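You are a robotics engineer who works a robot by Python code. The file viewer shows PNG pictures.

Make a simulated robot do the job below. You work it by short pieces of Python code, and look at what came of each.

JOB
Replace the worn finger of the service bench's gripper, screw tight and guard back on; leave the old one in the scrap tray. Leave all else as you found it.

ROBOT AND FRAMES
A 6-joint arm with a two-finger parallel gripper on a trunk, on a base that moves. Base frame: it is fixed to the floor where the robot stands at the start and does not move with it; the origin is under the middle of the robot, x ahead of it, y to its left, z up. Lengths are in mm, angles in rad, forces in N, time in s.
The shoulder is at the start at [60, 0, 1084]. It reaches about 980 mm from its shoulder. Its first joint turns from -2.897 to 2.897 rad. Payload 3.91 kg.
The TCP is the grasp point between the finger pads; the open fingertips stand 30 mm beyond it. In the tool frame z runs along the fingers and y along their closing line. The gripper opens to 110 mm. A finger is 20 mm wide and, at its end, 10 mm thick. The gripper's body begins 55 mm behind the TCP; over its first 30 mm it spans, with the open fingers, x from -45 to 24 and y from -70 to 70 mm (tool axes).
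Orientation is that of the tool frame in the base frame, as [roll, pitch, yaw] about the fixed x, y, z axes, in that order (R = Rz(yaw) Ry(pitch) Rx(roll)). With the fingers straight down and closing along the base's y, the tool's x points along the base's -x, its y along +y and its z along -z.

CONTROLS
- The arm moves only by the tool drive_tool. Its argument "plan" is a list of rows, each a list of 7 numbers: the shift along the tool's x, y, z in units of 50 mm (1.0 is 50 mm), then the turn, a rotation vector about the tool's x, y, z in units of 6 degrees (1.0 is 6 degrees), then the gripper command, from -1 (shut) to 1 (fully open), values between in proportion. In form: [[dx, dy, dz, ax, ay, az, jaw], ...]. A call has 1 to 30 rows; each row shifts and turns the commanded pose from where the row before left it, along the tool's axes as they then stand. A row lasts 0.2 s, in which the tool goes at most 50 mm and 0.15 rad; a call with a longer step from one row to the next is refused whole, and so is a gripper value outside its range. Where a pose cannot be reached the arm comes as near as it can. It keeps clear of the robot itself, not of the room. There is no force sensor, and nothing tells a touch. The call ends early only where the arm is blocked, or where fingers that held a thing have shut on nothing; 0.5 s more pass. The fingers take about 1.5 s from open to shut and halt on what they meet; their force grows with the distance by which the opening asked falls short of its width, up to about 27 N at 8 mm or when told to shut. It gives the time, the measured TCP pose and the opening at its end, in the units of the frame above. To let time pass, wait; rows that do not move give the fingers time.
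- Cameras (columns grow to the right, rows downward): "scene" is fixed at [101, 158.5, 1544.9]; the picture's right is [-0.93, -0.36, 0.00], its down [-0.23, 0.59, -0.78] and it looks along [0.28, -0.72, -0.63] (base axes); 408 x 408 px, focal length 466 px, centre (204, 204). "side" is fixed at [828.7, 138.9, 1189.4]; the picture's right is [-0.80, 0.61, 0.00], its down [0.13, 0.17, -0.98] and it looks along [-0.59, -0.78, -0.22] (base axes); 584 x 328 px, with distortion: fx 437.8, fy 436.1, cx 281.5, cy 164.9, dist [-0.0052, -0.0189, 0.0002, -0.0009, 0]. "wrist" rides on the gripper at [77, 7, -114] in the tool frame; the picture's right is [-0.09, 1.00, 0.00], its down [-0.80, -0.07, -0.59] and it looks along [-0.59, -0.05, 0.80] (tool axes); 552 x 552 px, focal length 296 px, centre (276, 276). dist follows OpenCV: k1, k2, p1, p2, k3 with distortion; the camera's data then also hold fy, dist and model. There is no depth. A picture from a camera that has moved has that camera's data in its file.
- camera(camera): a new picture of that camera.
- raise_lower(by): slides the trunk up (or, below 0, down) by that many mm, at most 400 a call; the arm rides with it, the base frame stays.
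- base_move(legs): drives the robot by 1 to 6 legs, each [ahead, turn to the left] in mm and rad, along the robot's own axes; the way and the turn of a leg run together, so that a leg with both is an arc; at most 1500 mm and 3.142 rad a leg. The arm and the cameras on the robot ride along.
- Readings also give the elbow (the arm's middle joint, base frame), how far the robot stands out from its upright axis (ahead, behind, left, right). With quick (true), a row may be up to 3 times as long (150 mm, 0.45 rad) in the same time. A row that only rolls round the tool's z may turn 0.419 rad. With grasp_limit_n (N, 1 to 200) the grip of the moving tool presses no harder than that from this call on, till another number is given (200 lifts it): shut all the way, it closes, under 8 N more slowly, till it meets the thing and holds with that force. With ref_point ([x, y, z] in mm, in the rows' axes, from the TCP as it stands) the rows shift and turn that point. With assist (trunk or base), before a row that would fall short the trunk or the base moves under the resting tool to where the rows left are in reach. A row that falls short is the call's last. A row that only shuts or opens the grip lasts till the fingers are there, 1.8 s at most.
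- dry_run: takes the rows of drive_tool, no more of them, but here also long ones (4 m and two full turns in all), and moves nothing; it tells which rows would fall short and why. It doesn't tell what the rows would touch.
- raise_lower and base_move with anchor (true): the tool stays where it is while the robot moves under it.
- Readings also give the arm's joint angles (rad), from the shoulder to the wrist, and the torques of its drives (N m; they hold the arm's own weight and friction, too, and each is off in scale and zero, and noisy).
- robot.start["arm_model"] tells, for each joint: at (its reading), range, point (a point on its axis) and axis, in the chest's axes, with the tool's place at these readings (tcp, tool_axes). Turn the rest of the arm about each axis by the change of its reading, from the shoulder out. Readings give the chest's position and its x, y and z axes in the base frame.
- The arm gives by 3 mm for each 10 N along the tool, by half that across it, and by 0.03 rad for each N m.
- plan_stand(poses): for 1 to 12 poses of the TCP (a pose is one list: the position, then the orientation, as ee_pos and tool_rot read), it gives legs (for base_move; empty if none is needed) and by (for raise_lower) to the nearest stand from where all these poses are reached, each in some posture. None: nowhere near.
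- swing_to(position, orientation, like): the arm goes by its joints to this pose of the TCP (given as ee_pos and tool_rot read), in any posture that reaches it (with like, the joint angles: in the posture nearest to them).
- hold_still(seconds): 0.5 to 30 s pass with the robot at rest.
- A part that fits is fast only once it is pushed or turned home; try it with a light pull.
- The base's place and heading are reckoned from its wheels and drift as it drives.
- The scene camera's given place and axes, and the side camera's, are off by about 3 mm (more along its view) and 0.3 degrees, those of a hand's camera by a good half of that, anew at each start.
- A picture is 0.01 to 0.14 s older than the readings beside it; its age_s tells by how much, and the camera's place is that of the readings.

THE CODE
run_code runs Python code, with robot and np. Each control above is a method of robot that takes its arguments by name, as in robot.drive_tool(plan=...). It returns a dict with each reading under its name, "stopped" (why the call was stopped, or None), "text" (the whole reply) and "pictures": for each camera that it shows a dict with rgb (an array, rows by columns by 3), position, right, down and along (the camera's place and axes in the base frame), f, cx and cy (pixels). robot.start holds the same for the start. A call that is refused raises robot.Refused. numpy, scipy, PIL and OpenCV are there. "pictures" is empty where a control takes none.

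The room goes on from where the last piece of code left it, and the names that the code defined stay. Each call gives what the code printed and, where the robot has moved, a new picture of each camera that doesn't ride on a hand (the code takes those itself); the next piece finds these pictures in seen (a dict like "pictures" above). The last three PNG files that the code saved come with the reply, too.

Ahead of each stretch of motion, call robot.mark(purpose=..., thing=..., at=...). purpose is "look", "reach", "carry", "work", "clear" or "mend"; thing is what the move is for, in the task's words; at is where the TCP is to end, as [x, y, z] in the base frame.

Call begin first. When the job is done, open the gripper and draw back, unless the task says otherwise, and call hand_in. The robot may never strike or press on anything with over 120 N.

Request:
begin()

```text
The code runs in /workdir/runs/start0.
time_s: 0.0
ee_pos: [-17.9, -432.6, 1171.4]
tool_rot: [-3.141, -0.001, -3.141]
width: 110.2
joint angles: [1.749, 0.108, 0.0, 1.838, 0.0, 1.196, -1.749]
joint torques: [-0.13, -13.47, -1.21, -10.03, -0.22, -0.28, -0.19]
elbow: [46.8, -79.1, 1475.0]
trunk travel left (down, up): [-509.0, 101.0]
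robot x, y, heading: [-1.0, -1.2, -0.003]
stands out: [260.0, 260.0, 263.0, 502.0]
chest position: [-0.6, 0.3, 1083.1]
chest axes: [[1.0, 0.0001, 0.0001], [-0.0001, 1.0, 0.0], [-0.0001, 0.0, 1.0]]
at 0 s; pictures: scene, side
```

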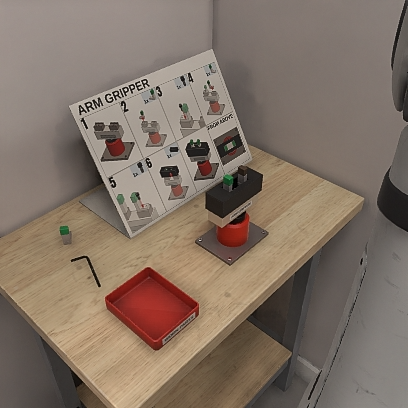

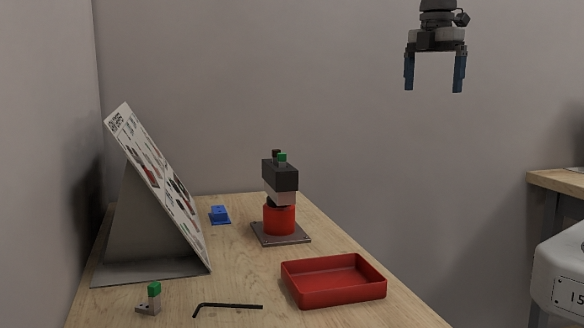

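```python
from PIL import Image
import cv2, json
print(robot.start.keys())
print(robot.start['arm_model'])
print(robot.start['text'])
P={}
for c in ['scene','side','wrist']:
    r=robot.camera(camera=c)
    p=r['pictures'][c]
    P[c]=p
    print(c,{k:v for k,v in p.items() if k!='rgb'})
def save(p,name,box=None,s=1):
    im=Image.fromarray(p['rgb'] if isinstance(p,dict) else p)
    if box: im=im.crop(box)
    im=im.resize((int(im.width*s),int(im.height*s)),Image.LANCZOS)
    im.save(name)
save(P['scene'],'a.png',(60,40,270,250),5)
save(P['side'],'b.png',(80,90,400,328),4)
save(P['wrist'],'c.png',None,2)
```

```text
dict_keys(['stopped', 'text', 'time_s', 'ee_pos', 'tool_rot', 'width', 'joint angles', 'joint torques', 'elbow', 'trunk travel left (down, up)', 'robot x, y, heading', 'stands out', 'chest position', 'chest axes', 'pictures', 'arm_model'])
{'at': [1.74795, 0.10873, 0.0, 1.83731, 0.0, 1.19573, -1.74795], 'range': [[-2.86234, 2.86234], [-1.46608, 2.05949], [0.0, 0.0], [0.03491, 2.56563], [-2.86234, 2.86234], [-2.00713, 2.00713], [-3.00197, 3.00197]], 'point': [[60.1, 0.0, -159.9], [60.1, 0.0, 0.1], [57.8, -12.8, 119.4], [45.8, -79.7, 393.7], [24.0, -201.7, 385.5], [-17.3, -432.2, 293.3], [-17.3, -432.2, 223.3]], 'axis': [[-0.0001, 0.0, -1.0], [0.9843, -0.1763, -0.0001], [0.0, 0.0, 0.0], [0.9843, -0.1763, -0.0001], [-0.164, -0.9159, -0.3663], [0.9843, -0.1762, -0.0001], [-0.0001, 0.0, -1.0]], 'slides': [False, False, False, False, False, False, False], 'tcp': [-17.3, -432.2, 88.3], 'tool_axes': [[-1.0, 0.0, 0.0001], [0.0, 1.0, 0.0], [-0.0001, 0.0, -1.0]]}
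time_s: 0.0
ee_pos: [-17.9, -432.6, 1171.4]
tool_rot: [-3.141, -0.001, -3.141]
width: 110.2
joint angles: [1.749, 0.108, 0.0, 1.838, 0.0, 1.196, -1.749]
joint torques: [-0.13, -13.47, -1.21, -10.03, -0.22, -0.28, -0.19]
elbow: [46.8, -79.1, 1475.0]
trunk travel left (down, up): [-509.0, 101.0]
robot x, y, heading: [-1.0, -1.2, -0.003]
stands out: [260.0, 260.0, 263.0, 502.0]
chest position: [-0.6, 0.3, 1083.1]
chest axes: [[1.0, 0.0001, 0.0001], [-0.0001, 1.0, 0.0], [-0.0001, 0.0, 1.0]]
scene {'position': array([ 101. ,  158.5, 1544.9]), 'right': array([-0.9336, -0.3583,  0.    ]), 'down': array([-0.2258,  0.5882, -0.7765]), 'along': array([ 0.2782, -0.725 , -0.6301]), 'f': 465.9, 'cx': 204.0, 'cy': 204.0, 'age_s': 0.128}
side {'position': array([ 828.7,  138.9, 1189.4]), 'right': array([-0.7953,  0.6063,  0.    ]), 'down': array([ 0.1316,  0.1726, -0.9762]), 'along': array([-0.5918, -0.7763, -0.2171]), 'f': 437.8, 'cx': 281.5, 'cy': 164.9, 'fy': 436.1, 'dist': array([-0.0052, -0.0189,  0.0002, -0.0009,  0.    ]), 'model': 'radial', 'age_s': 0.103}
wrist {'position': array([ -93.3, -425.2, 1285.3]), 'right': array([0.0891, 0.996 , 0.0011]), 'down': array([ 0.8006, -0.0723,  0.5948]), 'along': array([ 0.5925, -0.0522, -0.8039]), 'f': 296.2, 'cx': 276.0, 'cy': 276.0, 'age_s': 0.121}
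at 0 s; pictures: a.png, b.png, c.png
```

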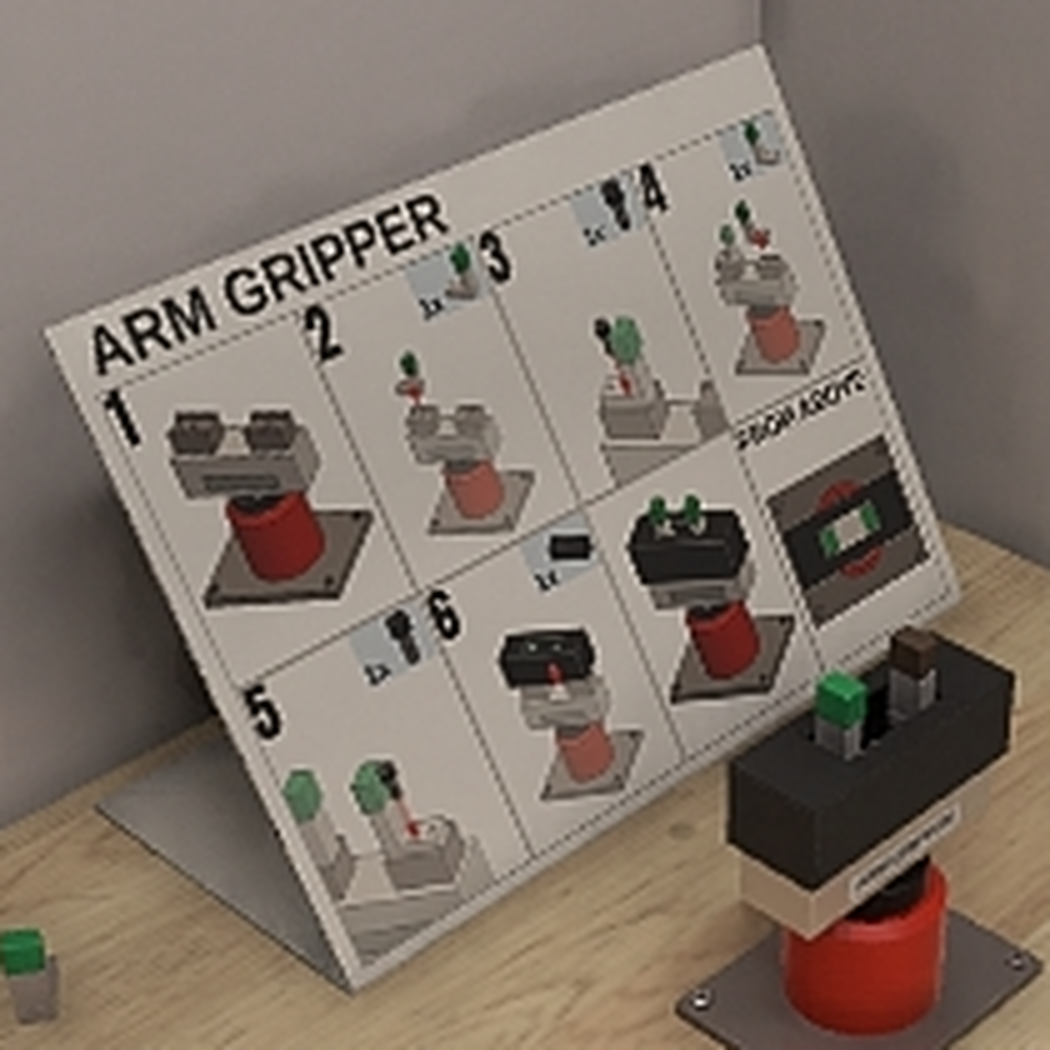

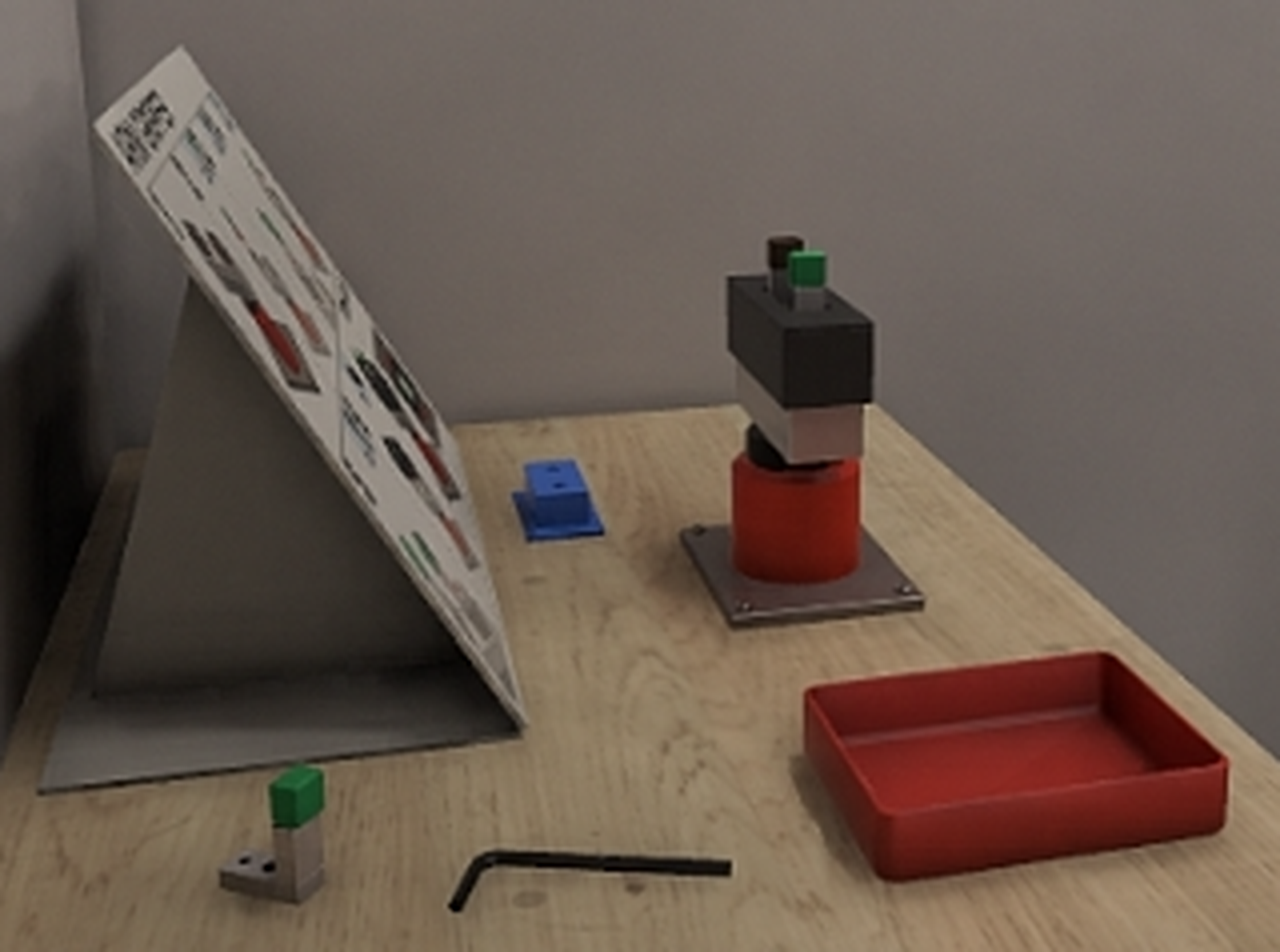

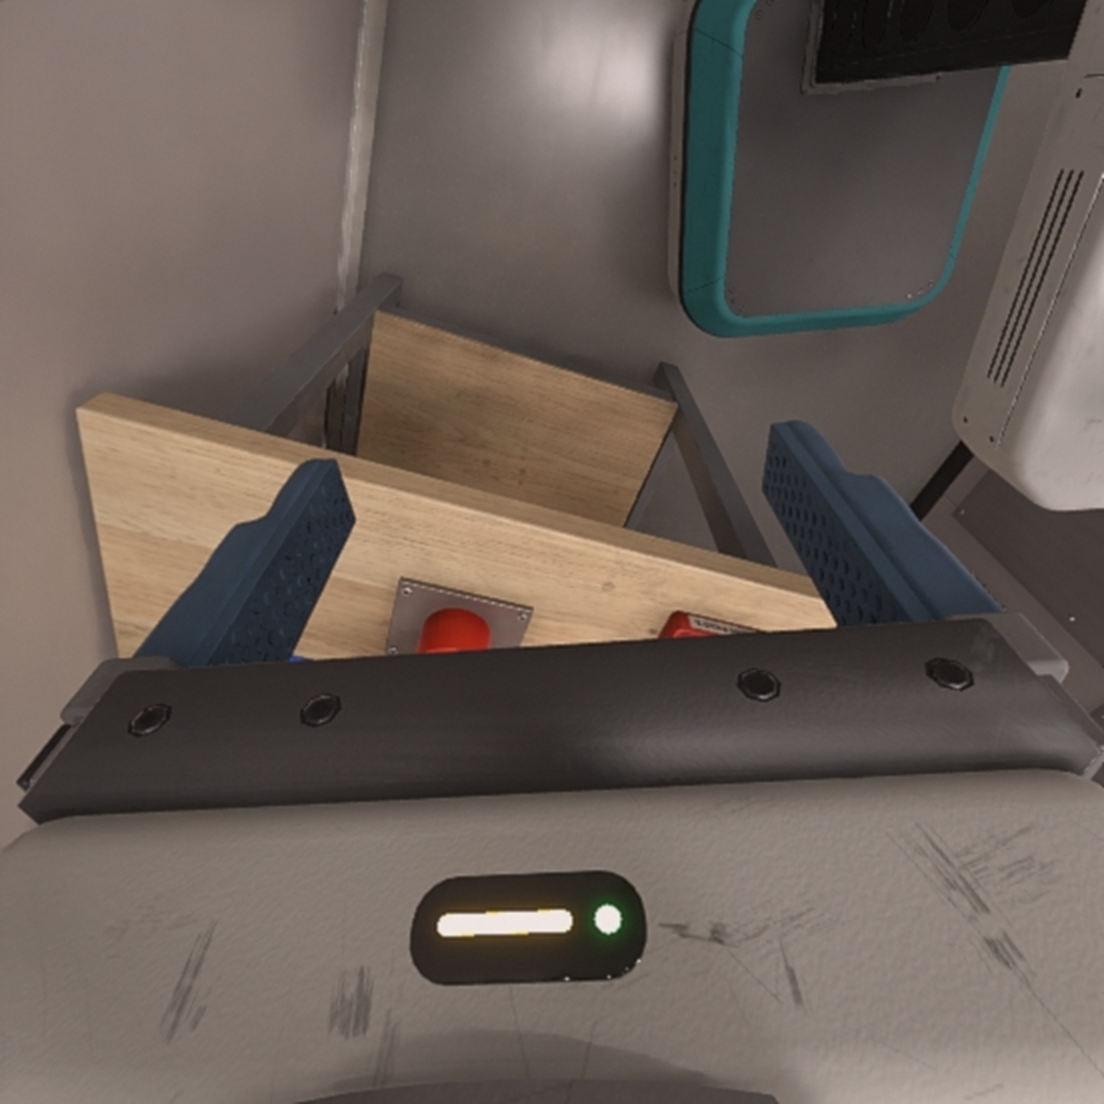

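```python
def avg(c,n=12):
    acc=None
    for i in range(n):
        p=robot.camera(camera=c)['pictures'][c]
        acc=p['rgb'].astype(float) if acc is None else acc+p['rgb']
    p=dict(p); p['rgb']=np.clip(acc/n,0,255).round().astype(np.uint8); return p
S0=avg('scene'); D0=avg('side')
print(np.abs(S0['rgb'].astype(int)-P['scene']['rgb']).mean())
from PIL import ImageDraw
def grid(p,name,box,s,step=10,gamma=1.0,pts=None):
    a=p['rgb'] if isinstance(p,dict) else p
    a=(255*(a/255.)**gamma).astype(np.uint8)
    im=Image.fromarray(a).crop(box); im=im.resize((int(im.width*s),int(im.height*s)),Image.BICUBIC)
    d=ImageDraw.Draw(im)
    for x in range((box[0]//step+1)*step,box[2],step):
        X=(x-box[0]+0.5)*s; d.line([(X,0),(X,8)],fill=(255,255,0)); d.text((X+2,8),str(x),fill=(255,255,0))
        for y in range((box[1]//step+1)*step,box[3],step):
            Y=(y-box[1]+0.5)*s; d.ellipse([X-1,Y-1,X+1,Y+1],fill=(0,255,255))
    for y in range((box[1]//step+1)*step,box[3],step):
        Y=(y-box[1]+0.5)*s; d.line([(0,Y),(8,Y)],fill=(255,255,0)); d.text((10,Y-4),str(y),fill=(255,255,0))
    if pts is not None:
        for q in pts:
            X=(q[0]-box[0]+0.5)*s;Y=(q[1]-box[1]+0.5)*s
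            d.line([(X-5,Y),(X+5,Y)],fill=(255,0,255));d.line([(X,Y-5),(X,Y+5)],fill=(255,0,255))
    im.save(name)
grid(S0,'a.png',(185,155,285,275),9,gamma=0.7)
grid(D0,'b.png',(195,140,325,255),9,gamma=0.7)
src=np.float32([[69,105],[212,48.5],[252,160],[130,238]])
H=cv2.getPerspectiveTransform(src,np.float32([[0,0],[1400,0],[1400,1000],[0,1000]]))
Image.fromarray(cv2.warpPerspective(S0['rgb'],H,(1400,1000),flags=cv2.INTER_CUBIC)).save('c.png')
```

```text
0.5931052159425861
at 0 s; pictures: a.png, b.png, c.png
```

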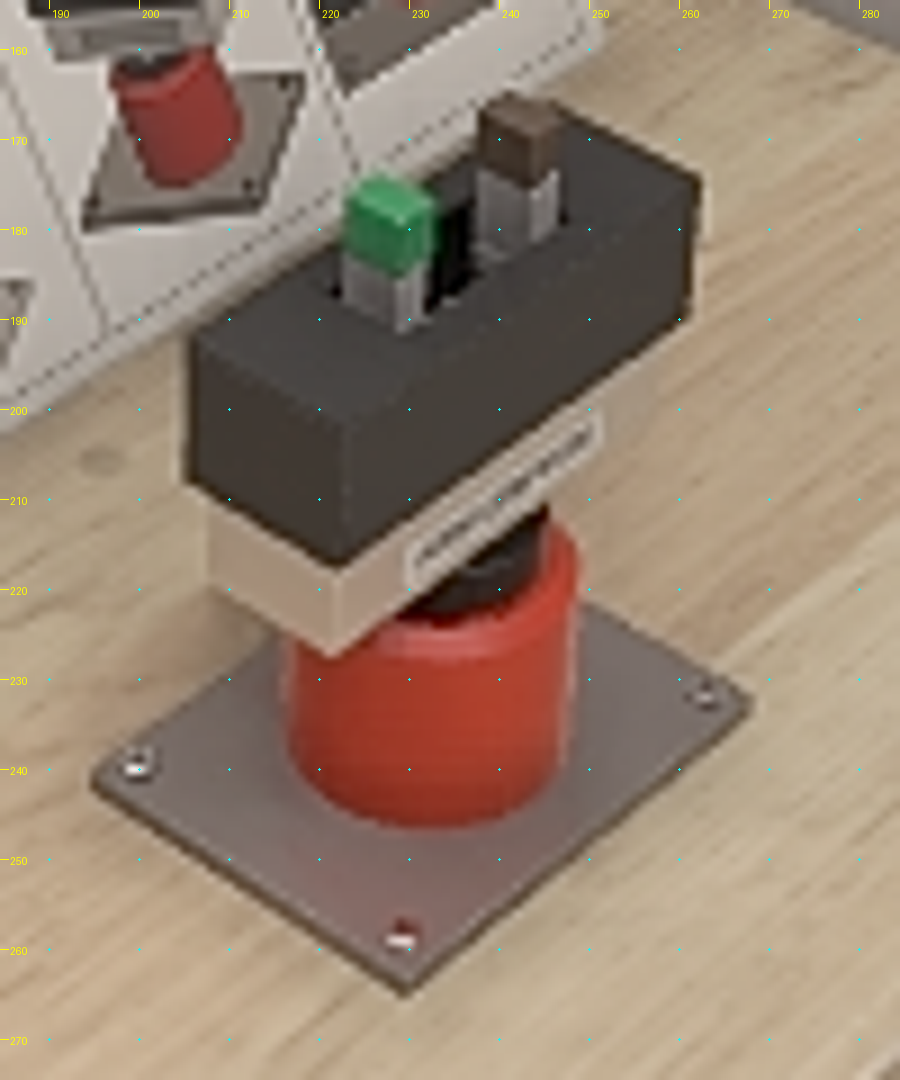

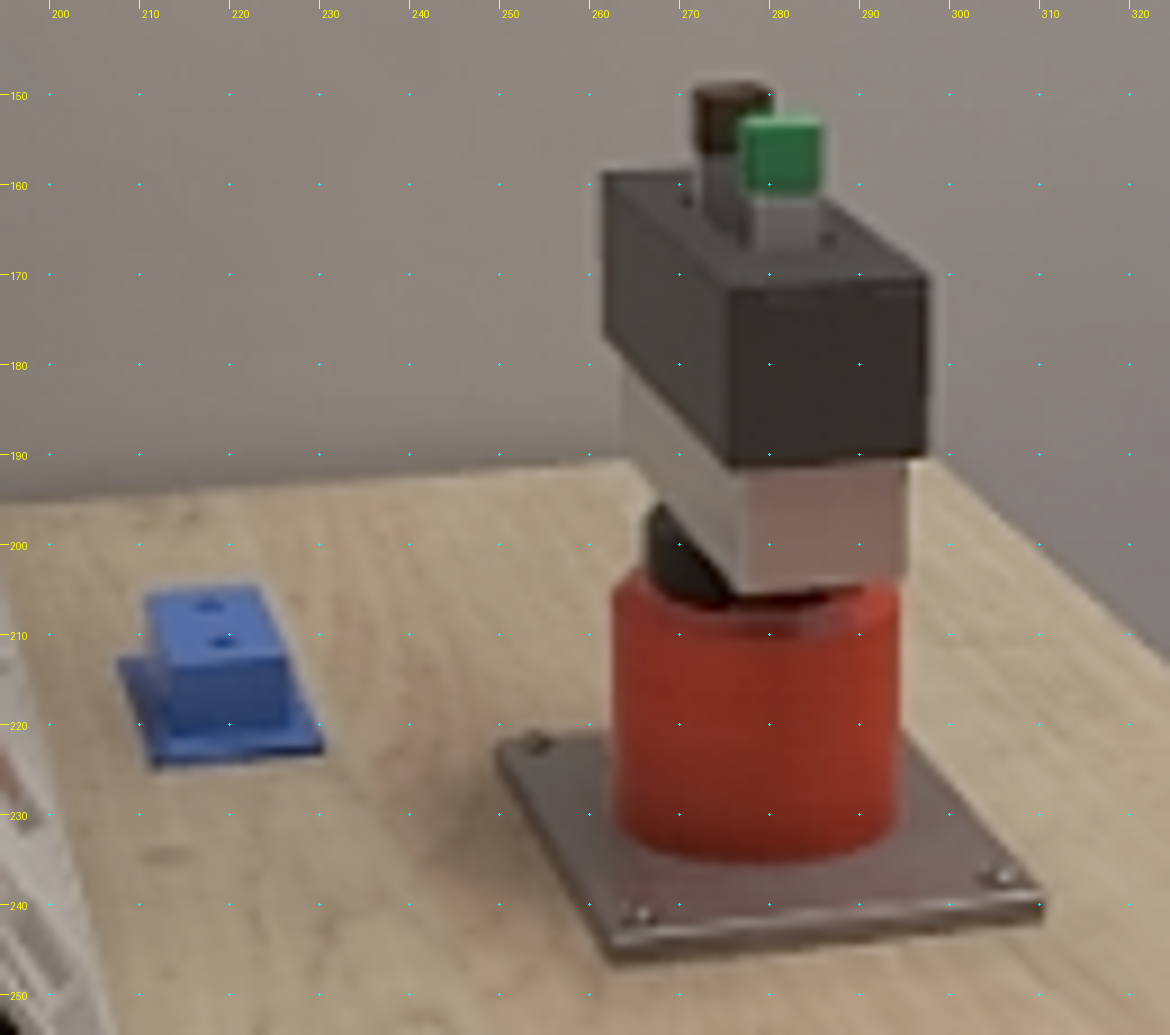

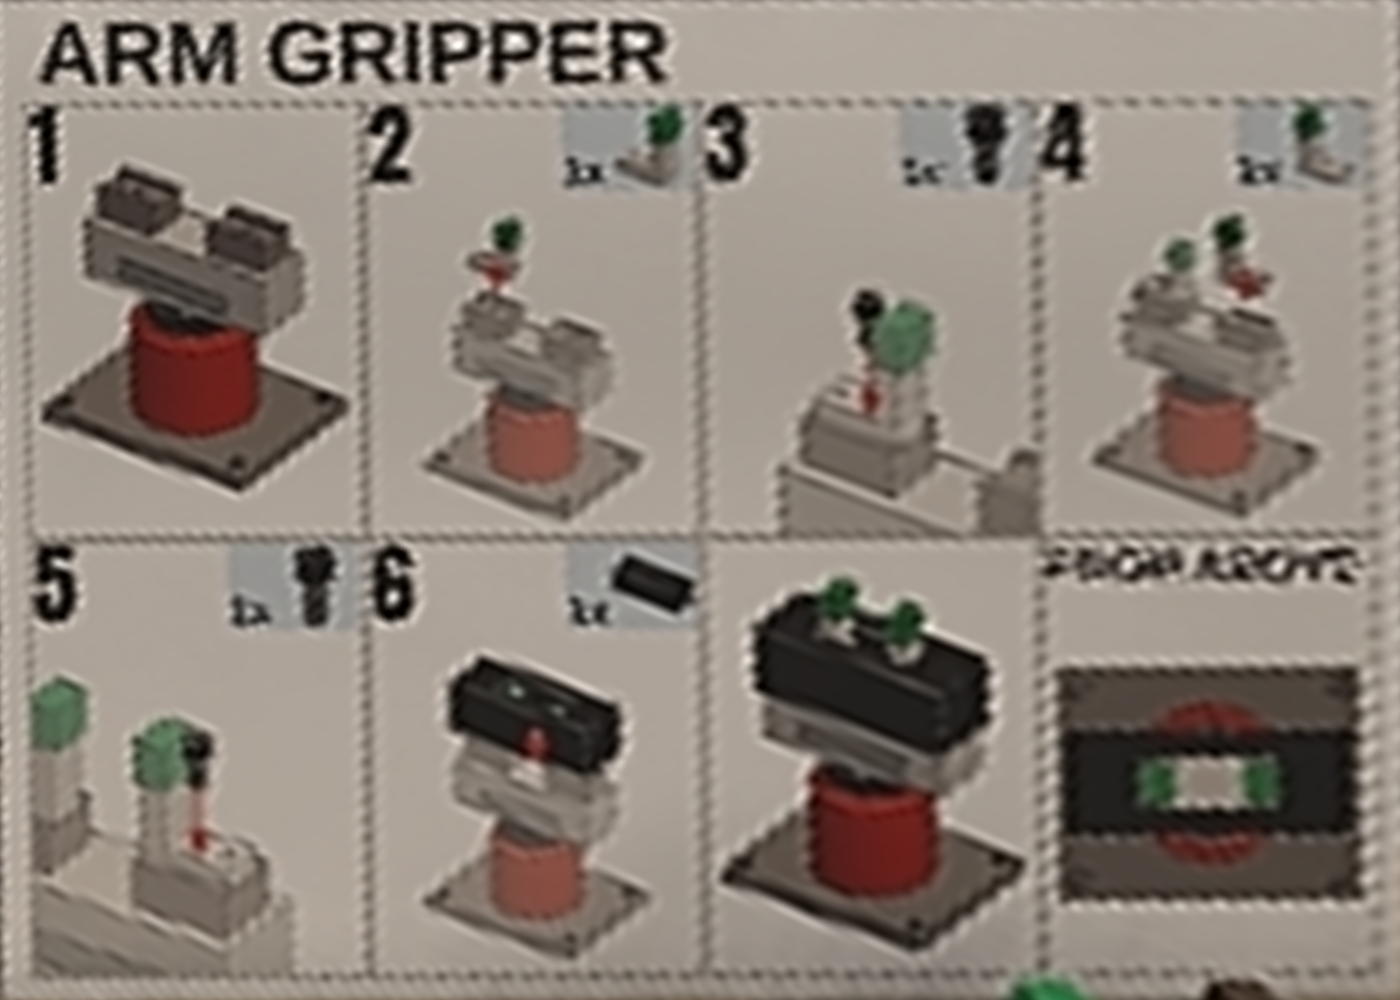

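```python
from scipy.spatial.transform import Rotation as Rot
from scipy.optimize import least_squares
np.set_printoptions(precision=2,suppress=True,linewidth=160)
# pixel coords used: index coordinates (pixel centre = integer)
def OFF(p): return 0.0 if 'dist' in p else 0.5
def ray(p,u,v):
    fy=p.get('fy',p['f'])
    x=(u+0.5-p['cx'])/p['f']; y=(v+0.5-p['cy'])/fy
    if 'dist' in p:
        q=cv2.undistortPoints(np.array([[[x,y]]],float),np.eye(3),np.array(p['dist'],float))[0,0]; x,y=q
    d=p['right']*x+p['down']*y+p['along']; return np.array(p['position'],float),d/np.linalg.norm(d)
def proj(p,X):
    X=np.atleast_2d(np.array(X,float))-p['position']
    z=X@p['along']; x=X@p['right']/z; y=X@p['down']/z
    if 'dist' in p:
        k1,k2,p1,p2,k3=p['dist']; r2=x*x+y*y; g=1+k1*r2+k2*r2*r2+k3*r2**3
        x,y=x*g+2*p1*x*y+p2*(r2+2*x*x), y*g+p1*(r2+2*y*y)+2*p2*x*y
    return np.c_[x*p['f']+p['cx']-0.5,y*p.get('fy',p['f'])+p['cy']-0.5]
def tri(*obs):
    A=np.zeros((3,3));b=np.zeros(3);rs=[]
    for p,u,v in obs:
        o,d=ray(p,u,v);M=np.eye(3)-np.outer(d,d);A+=M;b+=M@o;rs.append((o,M))
    X=np.linalg.solve(A,b); return X,np.array([np.linalg.norm(M@(X-o)) for o,M in rs])
def onz(p,u,v,z):
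    o,d=ray(p,u,v);return o+d*(z-o[2])/d[2]
def sa(X,Y):return (S0,185+X/9-.5,155+Y/9-.5)
def sb(X,Y):return (D0,195+X/9-.5,140+Y/9-.5)
for n,a,b in [('guard top far-left',(187,335),(728,287)),('guard top near',(343,420),(930,276)),('guard bot l',(185,480),(728,470)),('guard bot near',(338,568),(928,457)),('guard top back',(556,100),(601,172)),
  ('plate l',(91,775),(610,943)),('plate near',(405,985),(1045,898)),('bolt l',(138,763),(636,914)),('bolt n',(402,935),(997,876)),('green top',(388,195),(780,120)),('brown top',(519,112),(732,88)),('body bot',(330,657),(908,578))]:
    print(n,*tri(sa(*a),sb(*b)))
grid(S0,'a.png',(45,210,215,360),7,gamma=0.8)
grid(D0,'b.png',(120,240,400,328),5,gamma=0.8)
```

```text
guard top far-left [ 351.73 -504.66  998.15] [0.49 0.49]
guard top near [ 310.8  -488.5   998.11] [1.01 1.01]
guard bot l [ 352.01 -504.36  958.28] [0.38 0.38]
guard bot near [ 310.84 -488.35  957.94] [0.74 0.74]
guard top back [ 304.38 -618.94  997.62] [0.21 0.21]
plate l [ 378.32 -511.05  855.17] [0.3 0.3]
plate near [ 287.17 -473.8   854.68] [0.61 0.61]
bolt l [ 368.2  -515.95  857.86] [0.06 0.06]
bolt n [ 291.77 -485.13  857.65] [0.25 0.25]
green top [ 316.81 -532.43 1025.34] [0.41 0.41]
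brown top [ 300.21 -572.43 1024.8 ] [0.57 0.57]
body bot [ 313.1  -491.42  929.89] [0.11 0.11]
at 0 s; pictures: a.png, b.png
```

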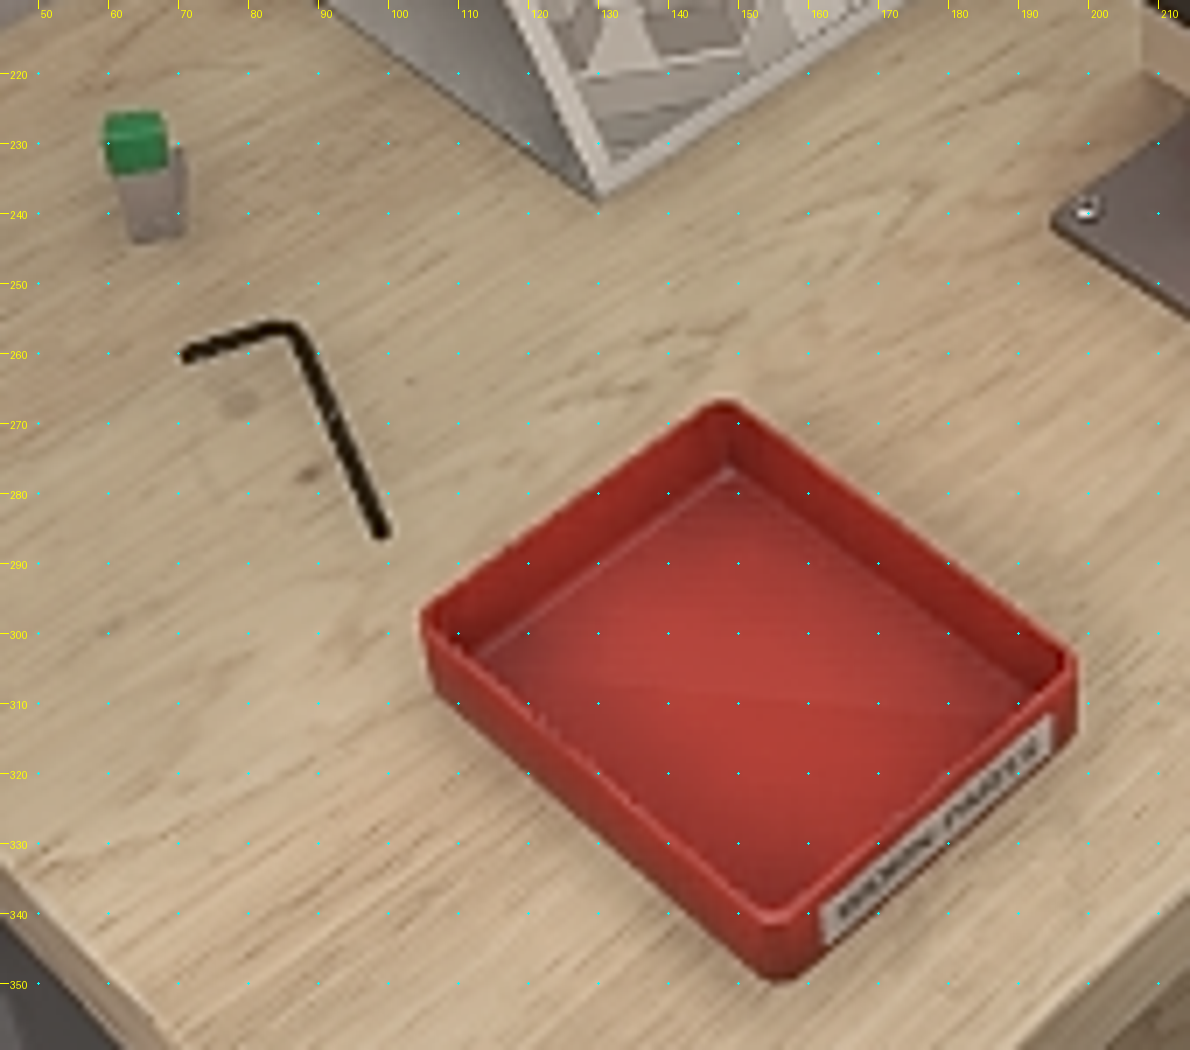

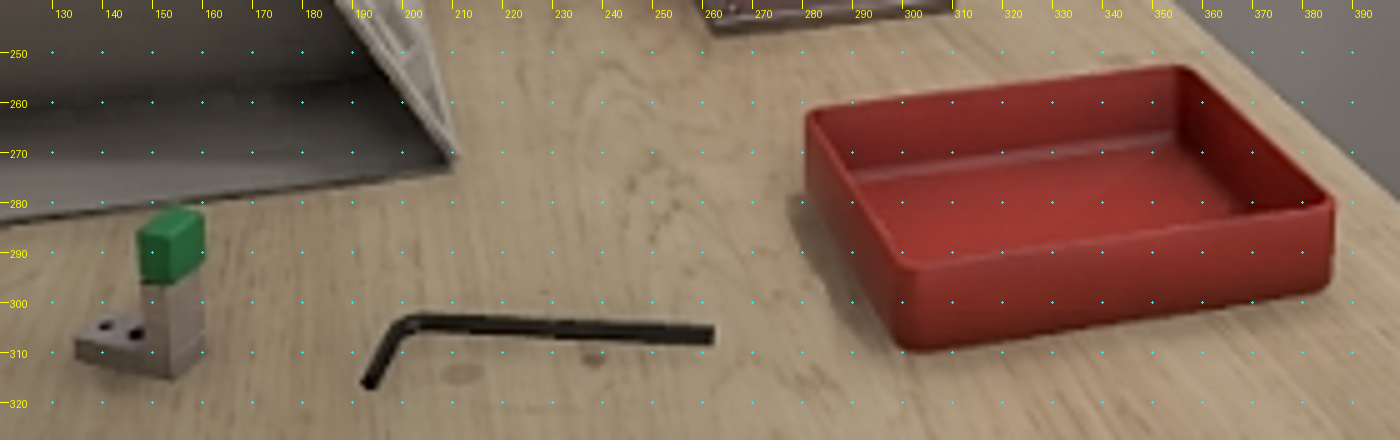

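```python
def sa2(X,Y):return (S0,45+X/7-.5,210+Y/7-.5)
def sb2(X,Y):return (D0,120+X/5-.5,240+Y/5-.5)
for n,a,b in [('key short end',(181,357),(368,384)),('key long end',(383,538),(714,335)),('key corner',(290,324),(403,320)),('fing top',(133,125),(171,221)),('fing bot l',(131,243),(174,379)),('fing bot r',(186,236),(206,352)),
 ('tray l',(420,612),(900,268)),('tray n',(772,920),(1334,203)),('tray f',(722,398),(806,112)),('tray r',(1078,660),(1185,65)),('board corner',(600,203),(454,170))]:
    print(n,*tri(sa2(*a),sb2(*b)))
print('board top l',tri((S0,68.5,105),(D0,103.5,121)))
print('board top r',tri((S0,212,48.5),(D0,125,101)))
print('board bot r',onz(S0,252,160,850))
for n,uv in [('table r',(364,197)),('table back',(277,153)),('table l',(0,238)),('t',(0,288)),('t2',(113,407)),('t3',(135,407))]: print(n,onz(S0,*uv,850))
for n,uv in [('blue',(150,770)),('b',(326,755)),('b',(118,665))]: print(n,onz(*sb(*uv),850))
for n,uv in [('h',(222,641)),('h',(208,605)),('c',(168,662)),('c',(289,654))]: print(n,onz(*sb(*uv),872))
print(onz(*sa(753,703),855),onz(*sa(702,177),998))
grid(D0,'b.png',(125,272,175,322),20,gamma=0.8,step=5)
grid(S0,'a.png',(50,215,110,295),12,gamma=0.8,step=5)
```

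```text
key short end [ 595.2  -367.51  852.41] [0.11 0.11]
key long end [ 504.64 -329.53  852.24] [0.83 0.83]
key corner [ 572.5  -390.44  853.09] [0.44 0.44]
fing top [ 631.64 -410.96  895.28] [0.01 0.01]
fing bot l [ 636.71 -403.16  851.98] [0.03 0.03]
fing bot r [ 623.57 -412.61  851.01] [0.06 0.06]
tray l [ 467.14 -292.23  877.91] [0.09 0.09]
tray n [ 341.13 -240.97  878.73] [0.81 0.81]
tray f [ 427.31 -388.3   878.32] [0.09 0.09]
tray r [ 301.44 -338.84  878.27] [0.17 0.17]
board corner [ 512.59 -471.3   850.6 ] [0.02 0.02]
board top l (array([ 648.83, -526.88, 1114.49]), array([2.04, 2.04]))
board top r (array([ 490.02, -915.51, 1112.9 ]), array([1.43, 1.43]))
board bot r [ 352.86 -859.94  850.  ]
table r [  55.81 -802.76  850.  ]
table back [ 298.79 -917.43  850.  ]
table l [ 777.37 -372.02  850.  ]
t [ 682.42 -257.77  850.  ]
t2 [ 359.76 -127.19  850.  ]
t3 [ 328.15 -139.31  850.  ]
blue [ 399.05 -677.7   850.  ]
b [ 359.45 -660.74  850.  ]
b [ 367.76 -752.88  850.  ]
h [ 368.06 -695.8   872.  ]
h [ 356.48 -723.57  872.  ]
c [ 386.73 -689.62  872.  ]
c [ 359.84 -676.82  872.  ]
[ 237.74 -591.75  855.  ] [ 264.91 -601.24  998.  ]
at 0 s; pictures: b.png, a.png
```

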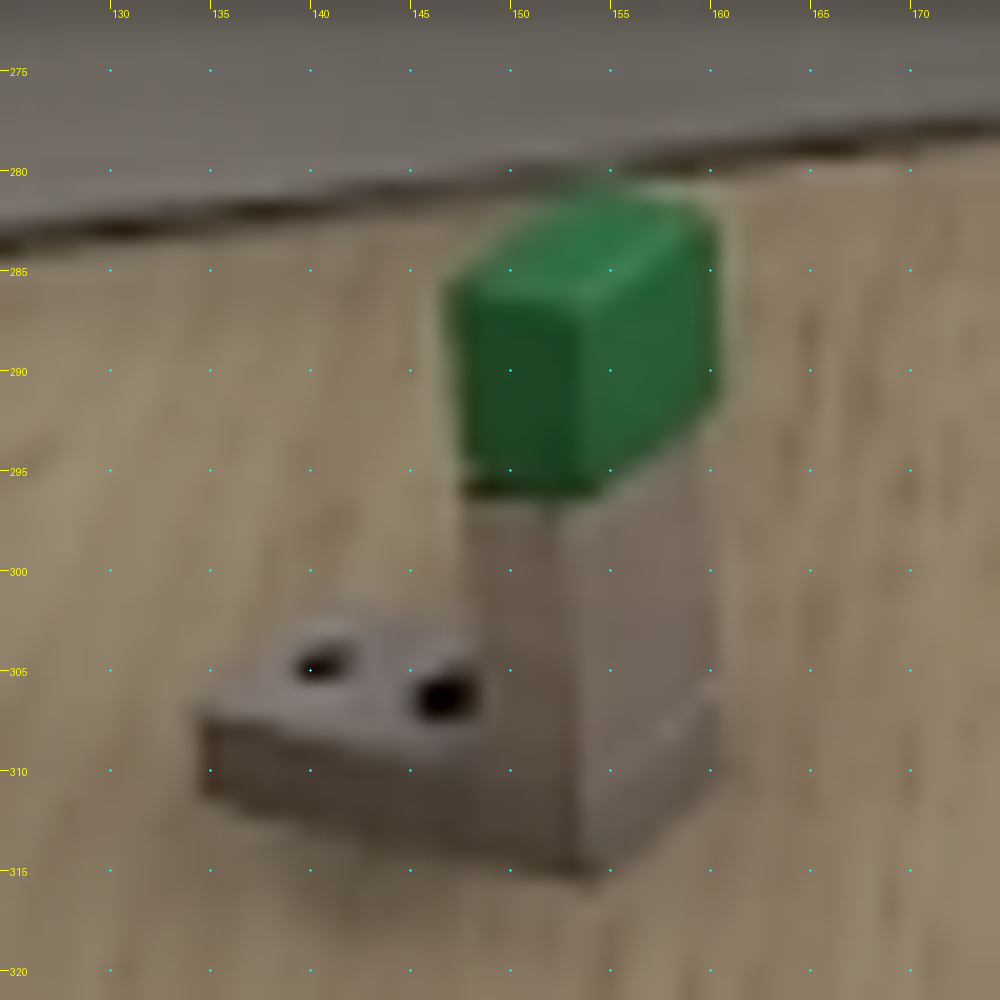

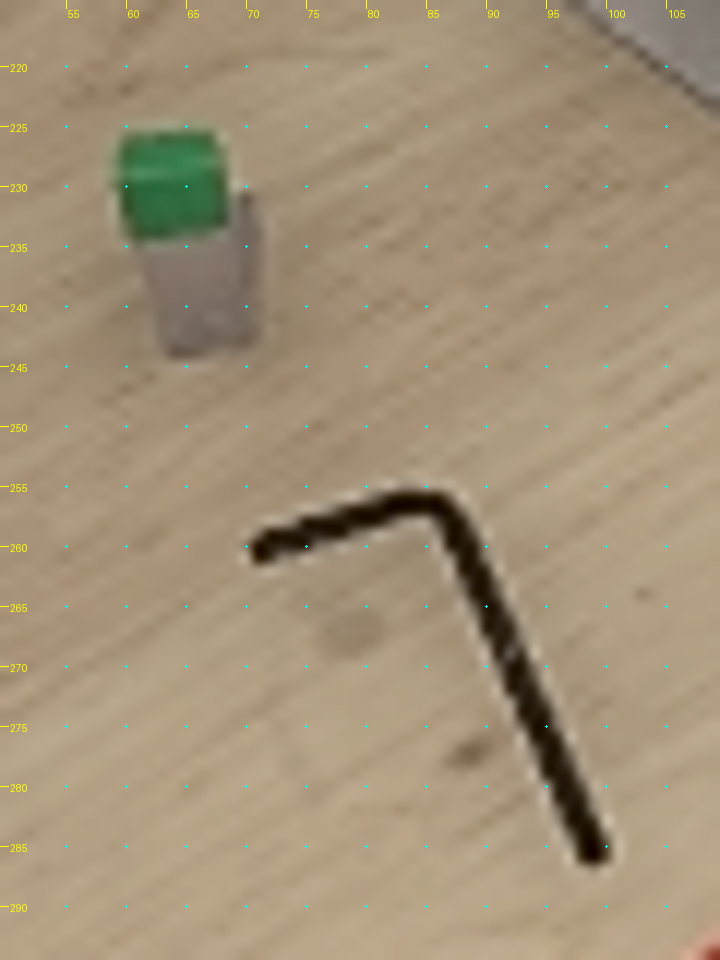

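```python
grid(D0,'a.png',(385,0,490,105),10,gamma=0.6)
W0=avg('wrist',4)
grid(W0,'b.png',(40,190,552,360),3,gamma=0.7,step=20)
AM=robot.start['arm_model']
def fk(q,chest=None,full=False):
    T=np.eye(4);pts=[]
    for i in range(7):
        a=np.array(AM['axis'][i]);p=np.array(AM['point'][i]);pts.append((T@np.r_[p,1])[:3])
        if np.linalg.norm(a)<.5: continue
        R=Rot.from_rotvec(a/np.linalg.norm(a)*(q[i]-AM['at'][i])).as_matrix()
        M=np.eye(4);M[:3,:3]=R;M[:3,3]=p-R@p;T=T@M
    c=np.array(chest if chest is not None else robot.start['chest position'])
    X=(T@np.r_[AM['tcp'],1])[:3]+c;R=T[:3,:3]@np.array(AM['tool_axes']).T
    return (X,R,np.array(pts)+c) if full else (X,R)
IDX=[0,1,3,4,5,6];RG=np.array(AM['range'])
def ik(X,R,q0,chest=None):
    def f(z):
        q=np.zeros(7);q[IDX]=z;x,r=fk(q,chest);return np.r_[x-X,200*Rot.from_matrix(R.T@r).as_rotvec()]
    s=least_squares(f,np.clip(np.array(q0)[IDX],RG[IDX,0]+1e-4,RG[IDX,1]-1e-4),bounds=(RG[IDX,0],RG[IDX,1]))
    q=np.zeros(7);q[IDX]=s.x;return q,np.linalg.norm(s.fun)
def Rd(deg,tilt=0):
    # fingers down, tool x at azimuth deg; tilt about the tool's y (+: fingers swing toward tool +x)
    a=np.radians(deg);x=np.array([np.cos(a),np.sin(a),0]);z=np.array([0,0,-1.]);y=np.cross(z,x)
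    return np.c_[x,y,z]@Rot.from_euler('y',tilt,degrees=True).as_matrix()
q0=robot.start['joint angles']
print(fk(q0,full=True))
print(ik(np.array([308,-553,1005]),Rd(247.6),q0))
print(ik(np.array([632,-411,905]),Rd(305.7),q0))
R0=Rot.from_euler('xyz',robot.start['tool_rot']).as_matrix();X0=np.array(robot.start['ee_pos'])
print(R0.T@(W0['position']-X0),R0.T@W0['right'],R0.T@W0['down'],R0.T@W0['along'])
pts=[X0+R0@np.array([x,y,z]) for x in(-10,10) for y in(-55,55) for z in (30,0,-30)]
grid(W0,'b.png',(40,190,552,360),3,gamma=0.7,step=20,pts=proj(W0,pts))
grid(D0,'a.png',(385,0,490,105),10,gamma=0.6,pts=proj(D0,pts))
```

```text
(array([ -18.3 , -431.49, 1171.47]), array([[-1.,  0., -0.],
       [ 0.,  1.,  0.],
       [ 0.,  0., -1.]]), array([[  59.5 ,    0.3 ,  923.2 ],
       [  59.5 ,    0.3 , 1083.2 ],
       [  57.2 ,  -12.41, 1202.51],
       [  45.17,  -79.1 , 1476.86],
       [  23.24, -201.08, 1468.66],
       [ -18.3 , -431.54, 1376.47],
       [ -18.3 , -431.52, 1306.47]]))
(array([ 1.15,  0.66,  0.  ,  1.48,  0.  ,  1.  , -2.33]), np.float64(4.641107299575574e-13))
(array([ 0.62,  1.03,  0.  ,  1.04,  0.  ,  1.07, -2.82]), np.float64(2.1673764292615943e-13))
[  75.51    7.38 -113.83] [-0.09  1.   -0.  ] [-0.8  -0.07 -0.6 ] [-0.59 -0.05  0.8 ]
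at 0 s; pictures: b.png, a.png
```

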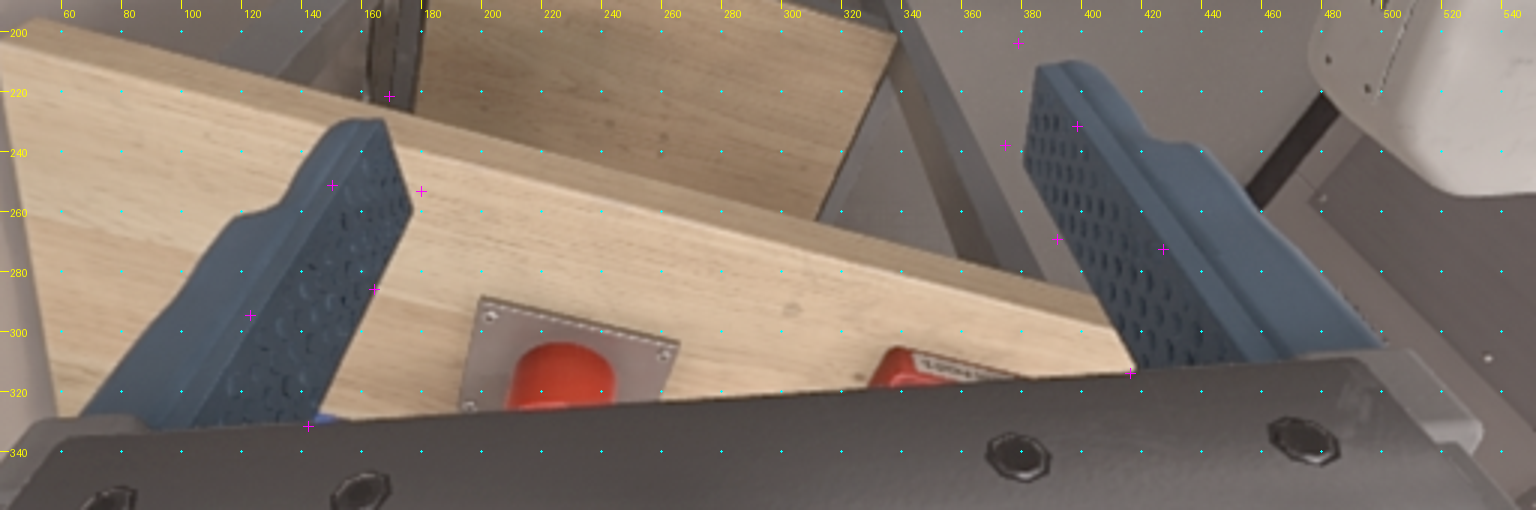

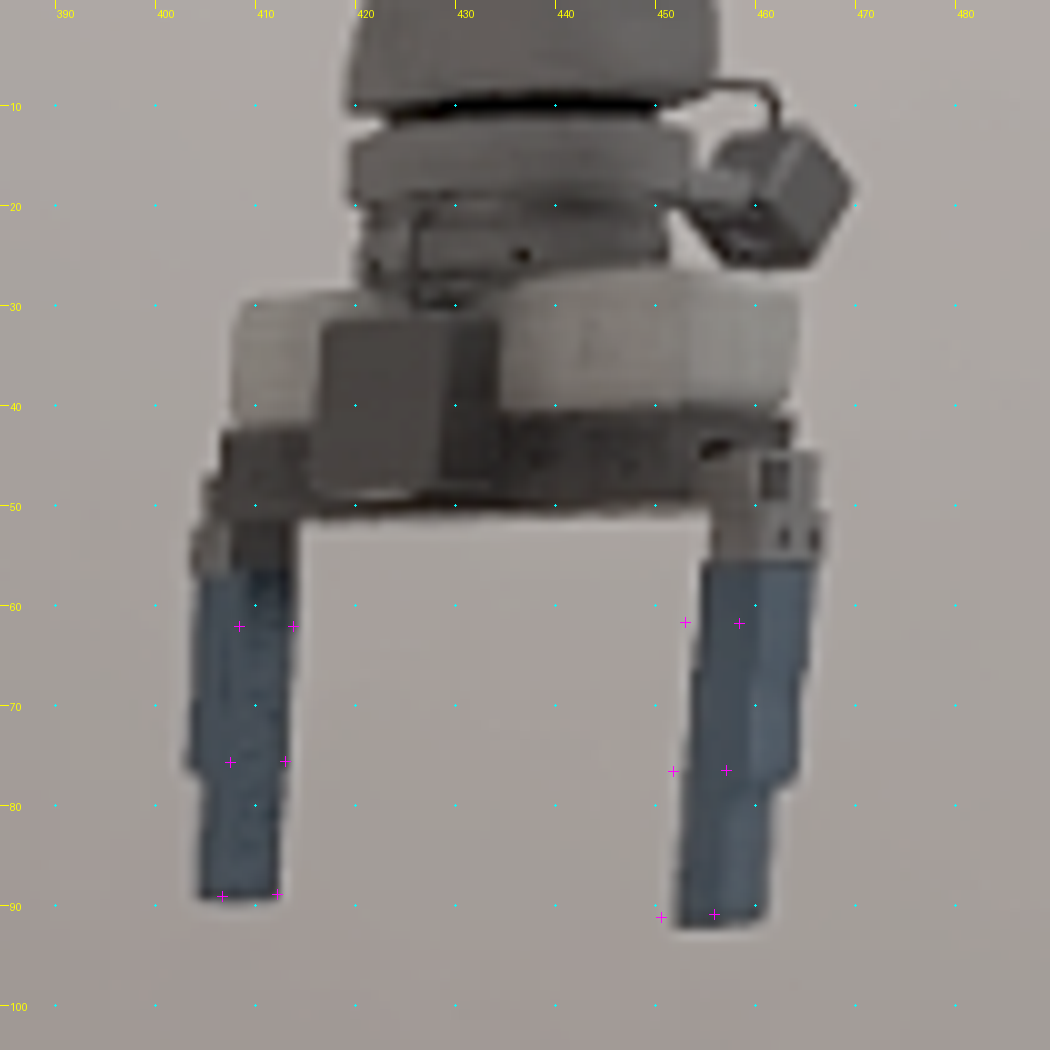

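```python
grid(W0,'a.png',(125,215,195,295),13,gamma=0.6,step=5)
grid(W0,'b.png',(365,195,435,275),13,gamma=0.6,step=5)
r=robot.camera(camera='wrist');print(r['text'])
np.set_printoptions(precision=4)
print(R0.T@(W0['position']-X0),R0.T@W0['right'],R0.T@W0['down'],R0.T@W0['along'])
np.set_printoptions(precision=2)
for i in range(4):
    r=robot.camera(camera='wrist');print([r.get(k) for k in ['ee_pos','tool_rot','joint torques','width']])
```

```text
taken
[  75.5095    7.3772 -113.8289] [-0.0897  0.9959 -0.0018] [-0.8    -0.0731 -0.5956] [-0.5933 -0.0521  0.8033]
[None, None, None, None]
[None, None, None, None]
[None, None, None, None]
[None, None, None, None]
at 0 s; pictures: a.png, b.png
```

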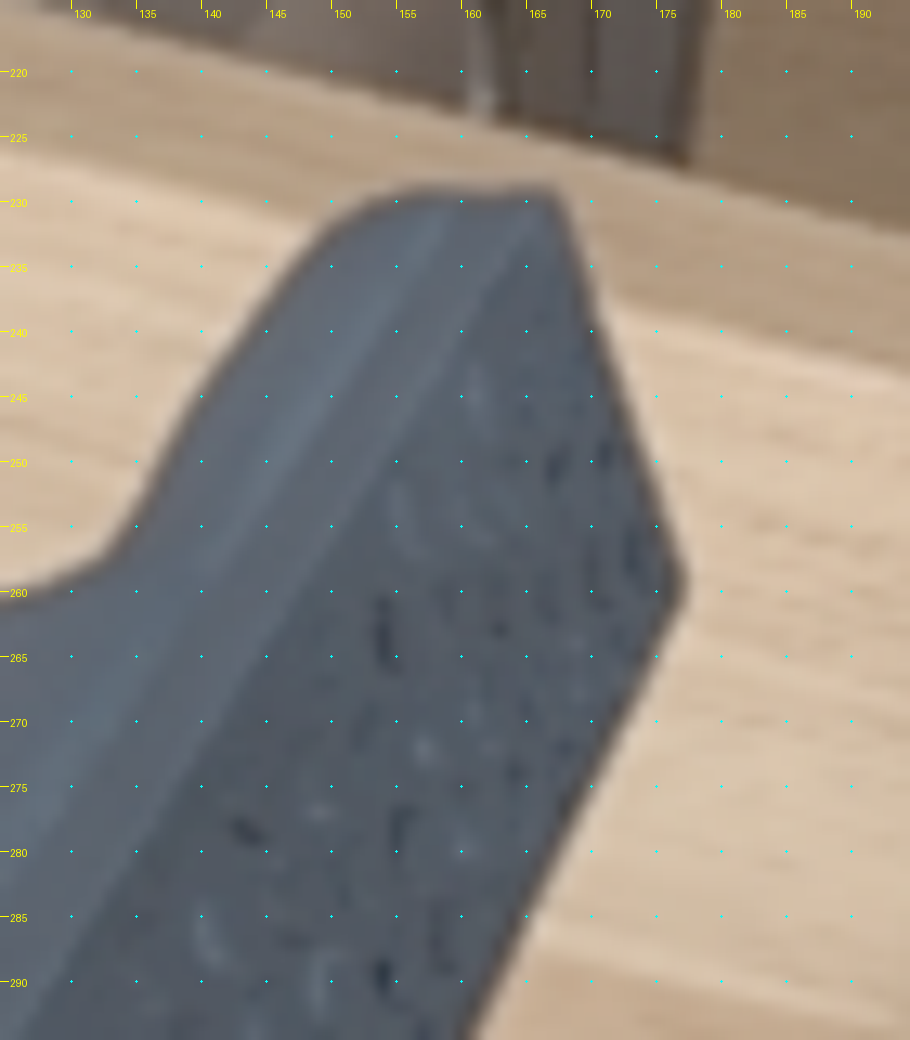

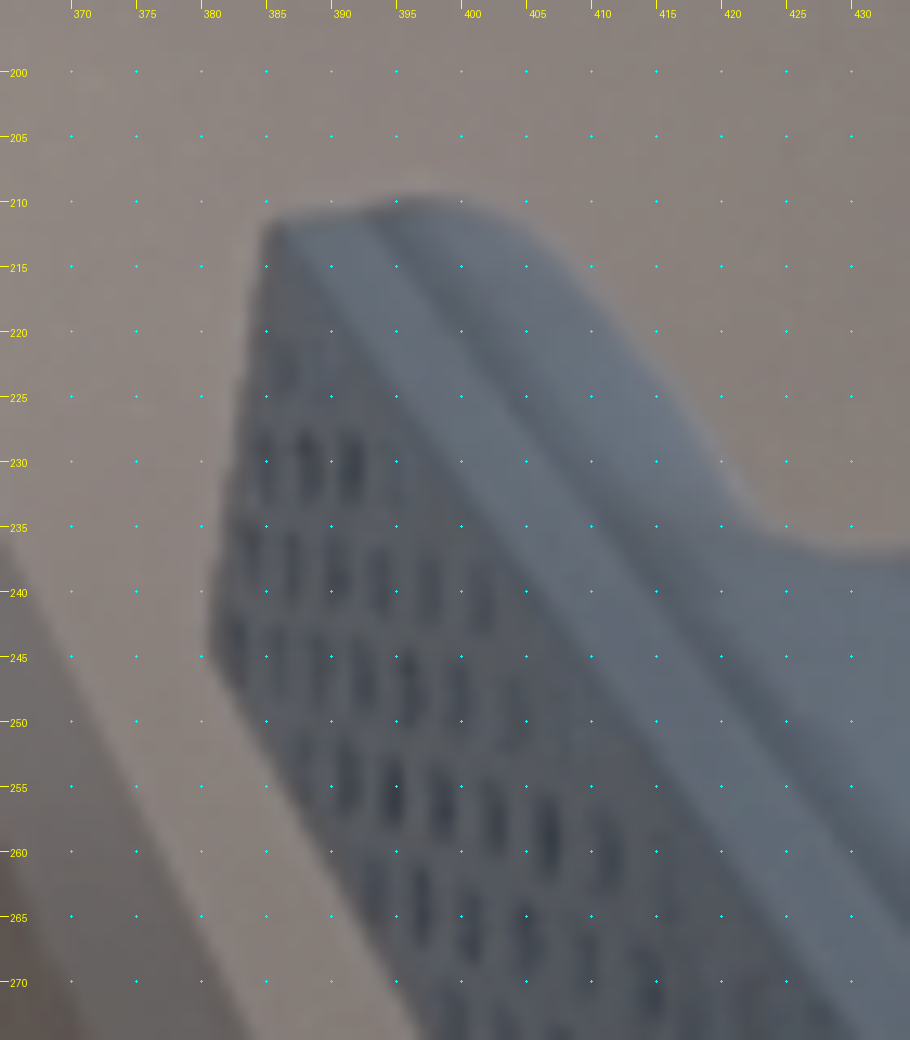

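```python
WC=dict(position=R0.T@(W0['position']-X0),right=R0.T@W0['right'],down=R0.T@W0['down'],along=R0.T@W0['along'],f=296.2,cx=276.,cy=276.)
for (u,v,y) in [(167.2,228.6,-55),(177.6,259.7,-55),(384.9,211.4,55),(380.3,244.5,55),(160.3,294,-55),(126.5,294,-55),(396.5,274,55),(430.5,274,55)]:
    o,d=ray(WC,u,v);print(o+d*(y-o[1])/d[1])
# plate corners in wrist picture
print(proj(W0,[[237.74,-591.75,855],[287.17,-473.8,854.7],[291.77,-485.13,857.65],[55.81,-802.76,850]]))
grid(W0,'a.png',(185,275,285,335),10,gamma=0.8,step=5,pts=proj(W0,[[237.74,-591.75,855],[287.17,-473.8,854.7],[291.77,-485.13,857.65]]))
print(robot.dry_run(plan=[[0,0,0,0,0,0,1]]))
```

```text
[  8.64 -55.    24.64]
[-10.61 -55.    24.31]
[10.41 55.   19.96]
[-8.19 55.   19.94]
[ -9.96 -55.    -6.1 ]
[  8.6  -55.   -28.03]
[-8.41 55.   -5.8 ]
[ 10.98  55.   -32.13]
[[201.89 286.86]
 [267.77 302.33]
 [262.19 305.5 ]
 [ 40.58 202.91]]
{'stopped': None, 'text': 'every row is in reach', 'every row is in reach': '', 'pictures': {}}
at 0 s; pictures: scene, side, a.png
```

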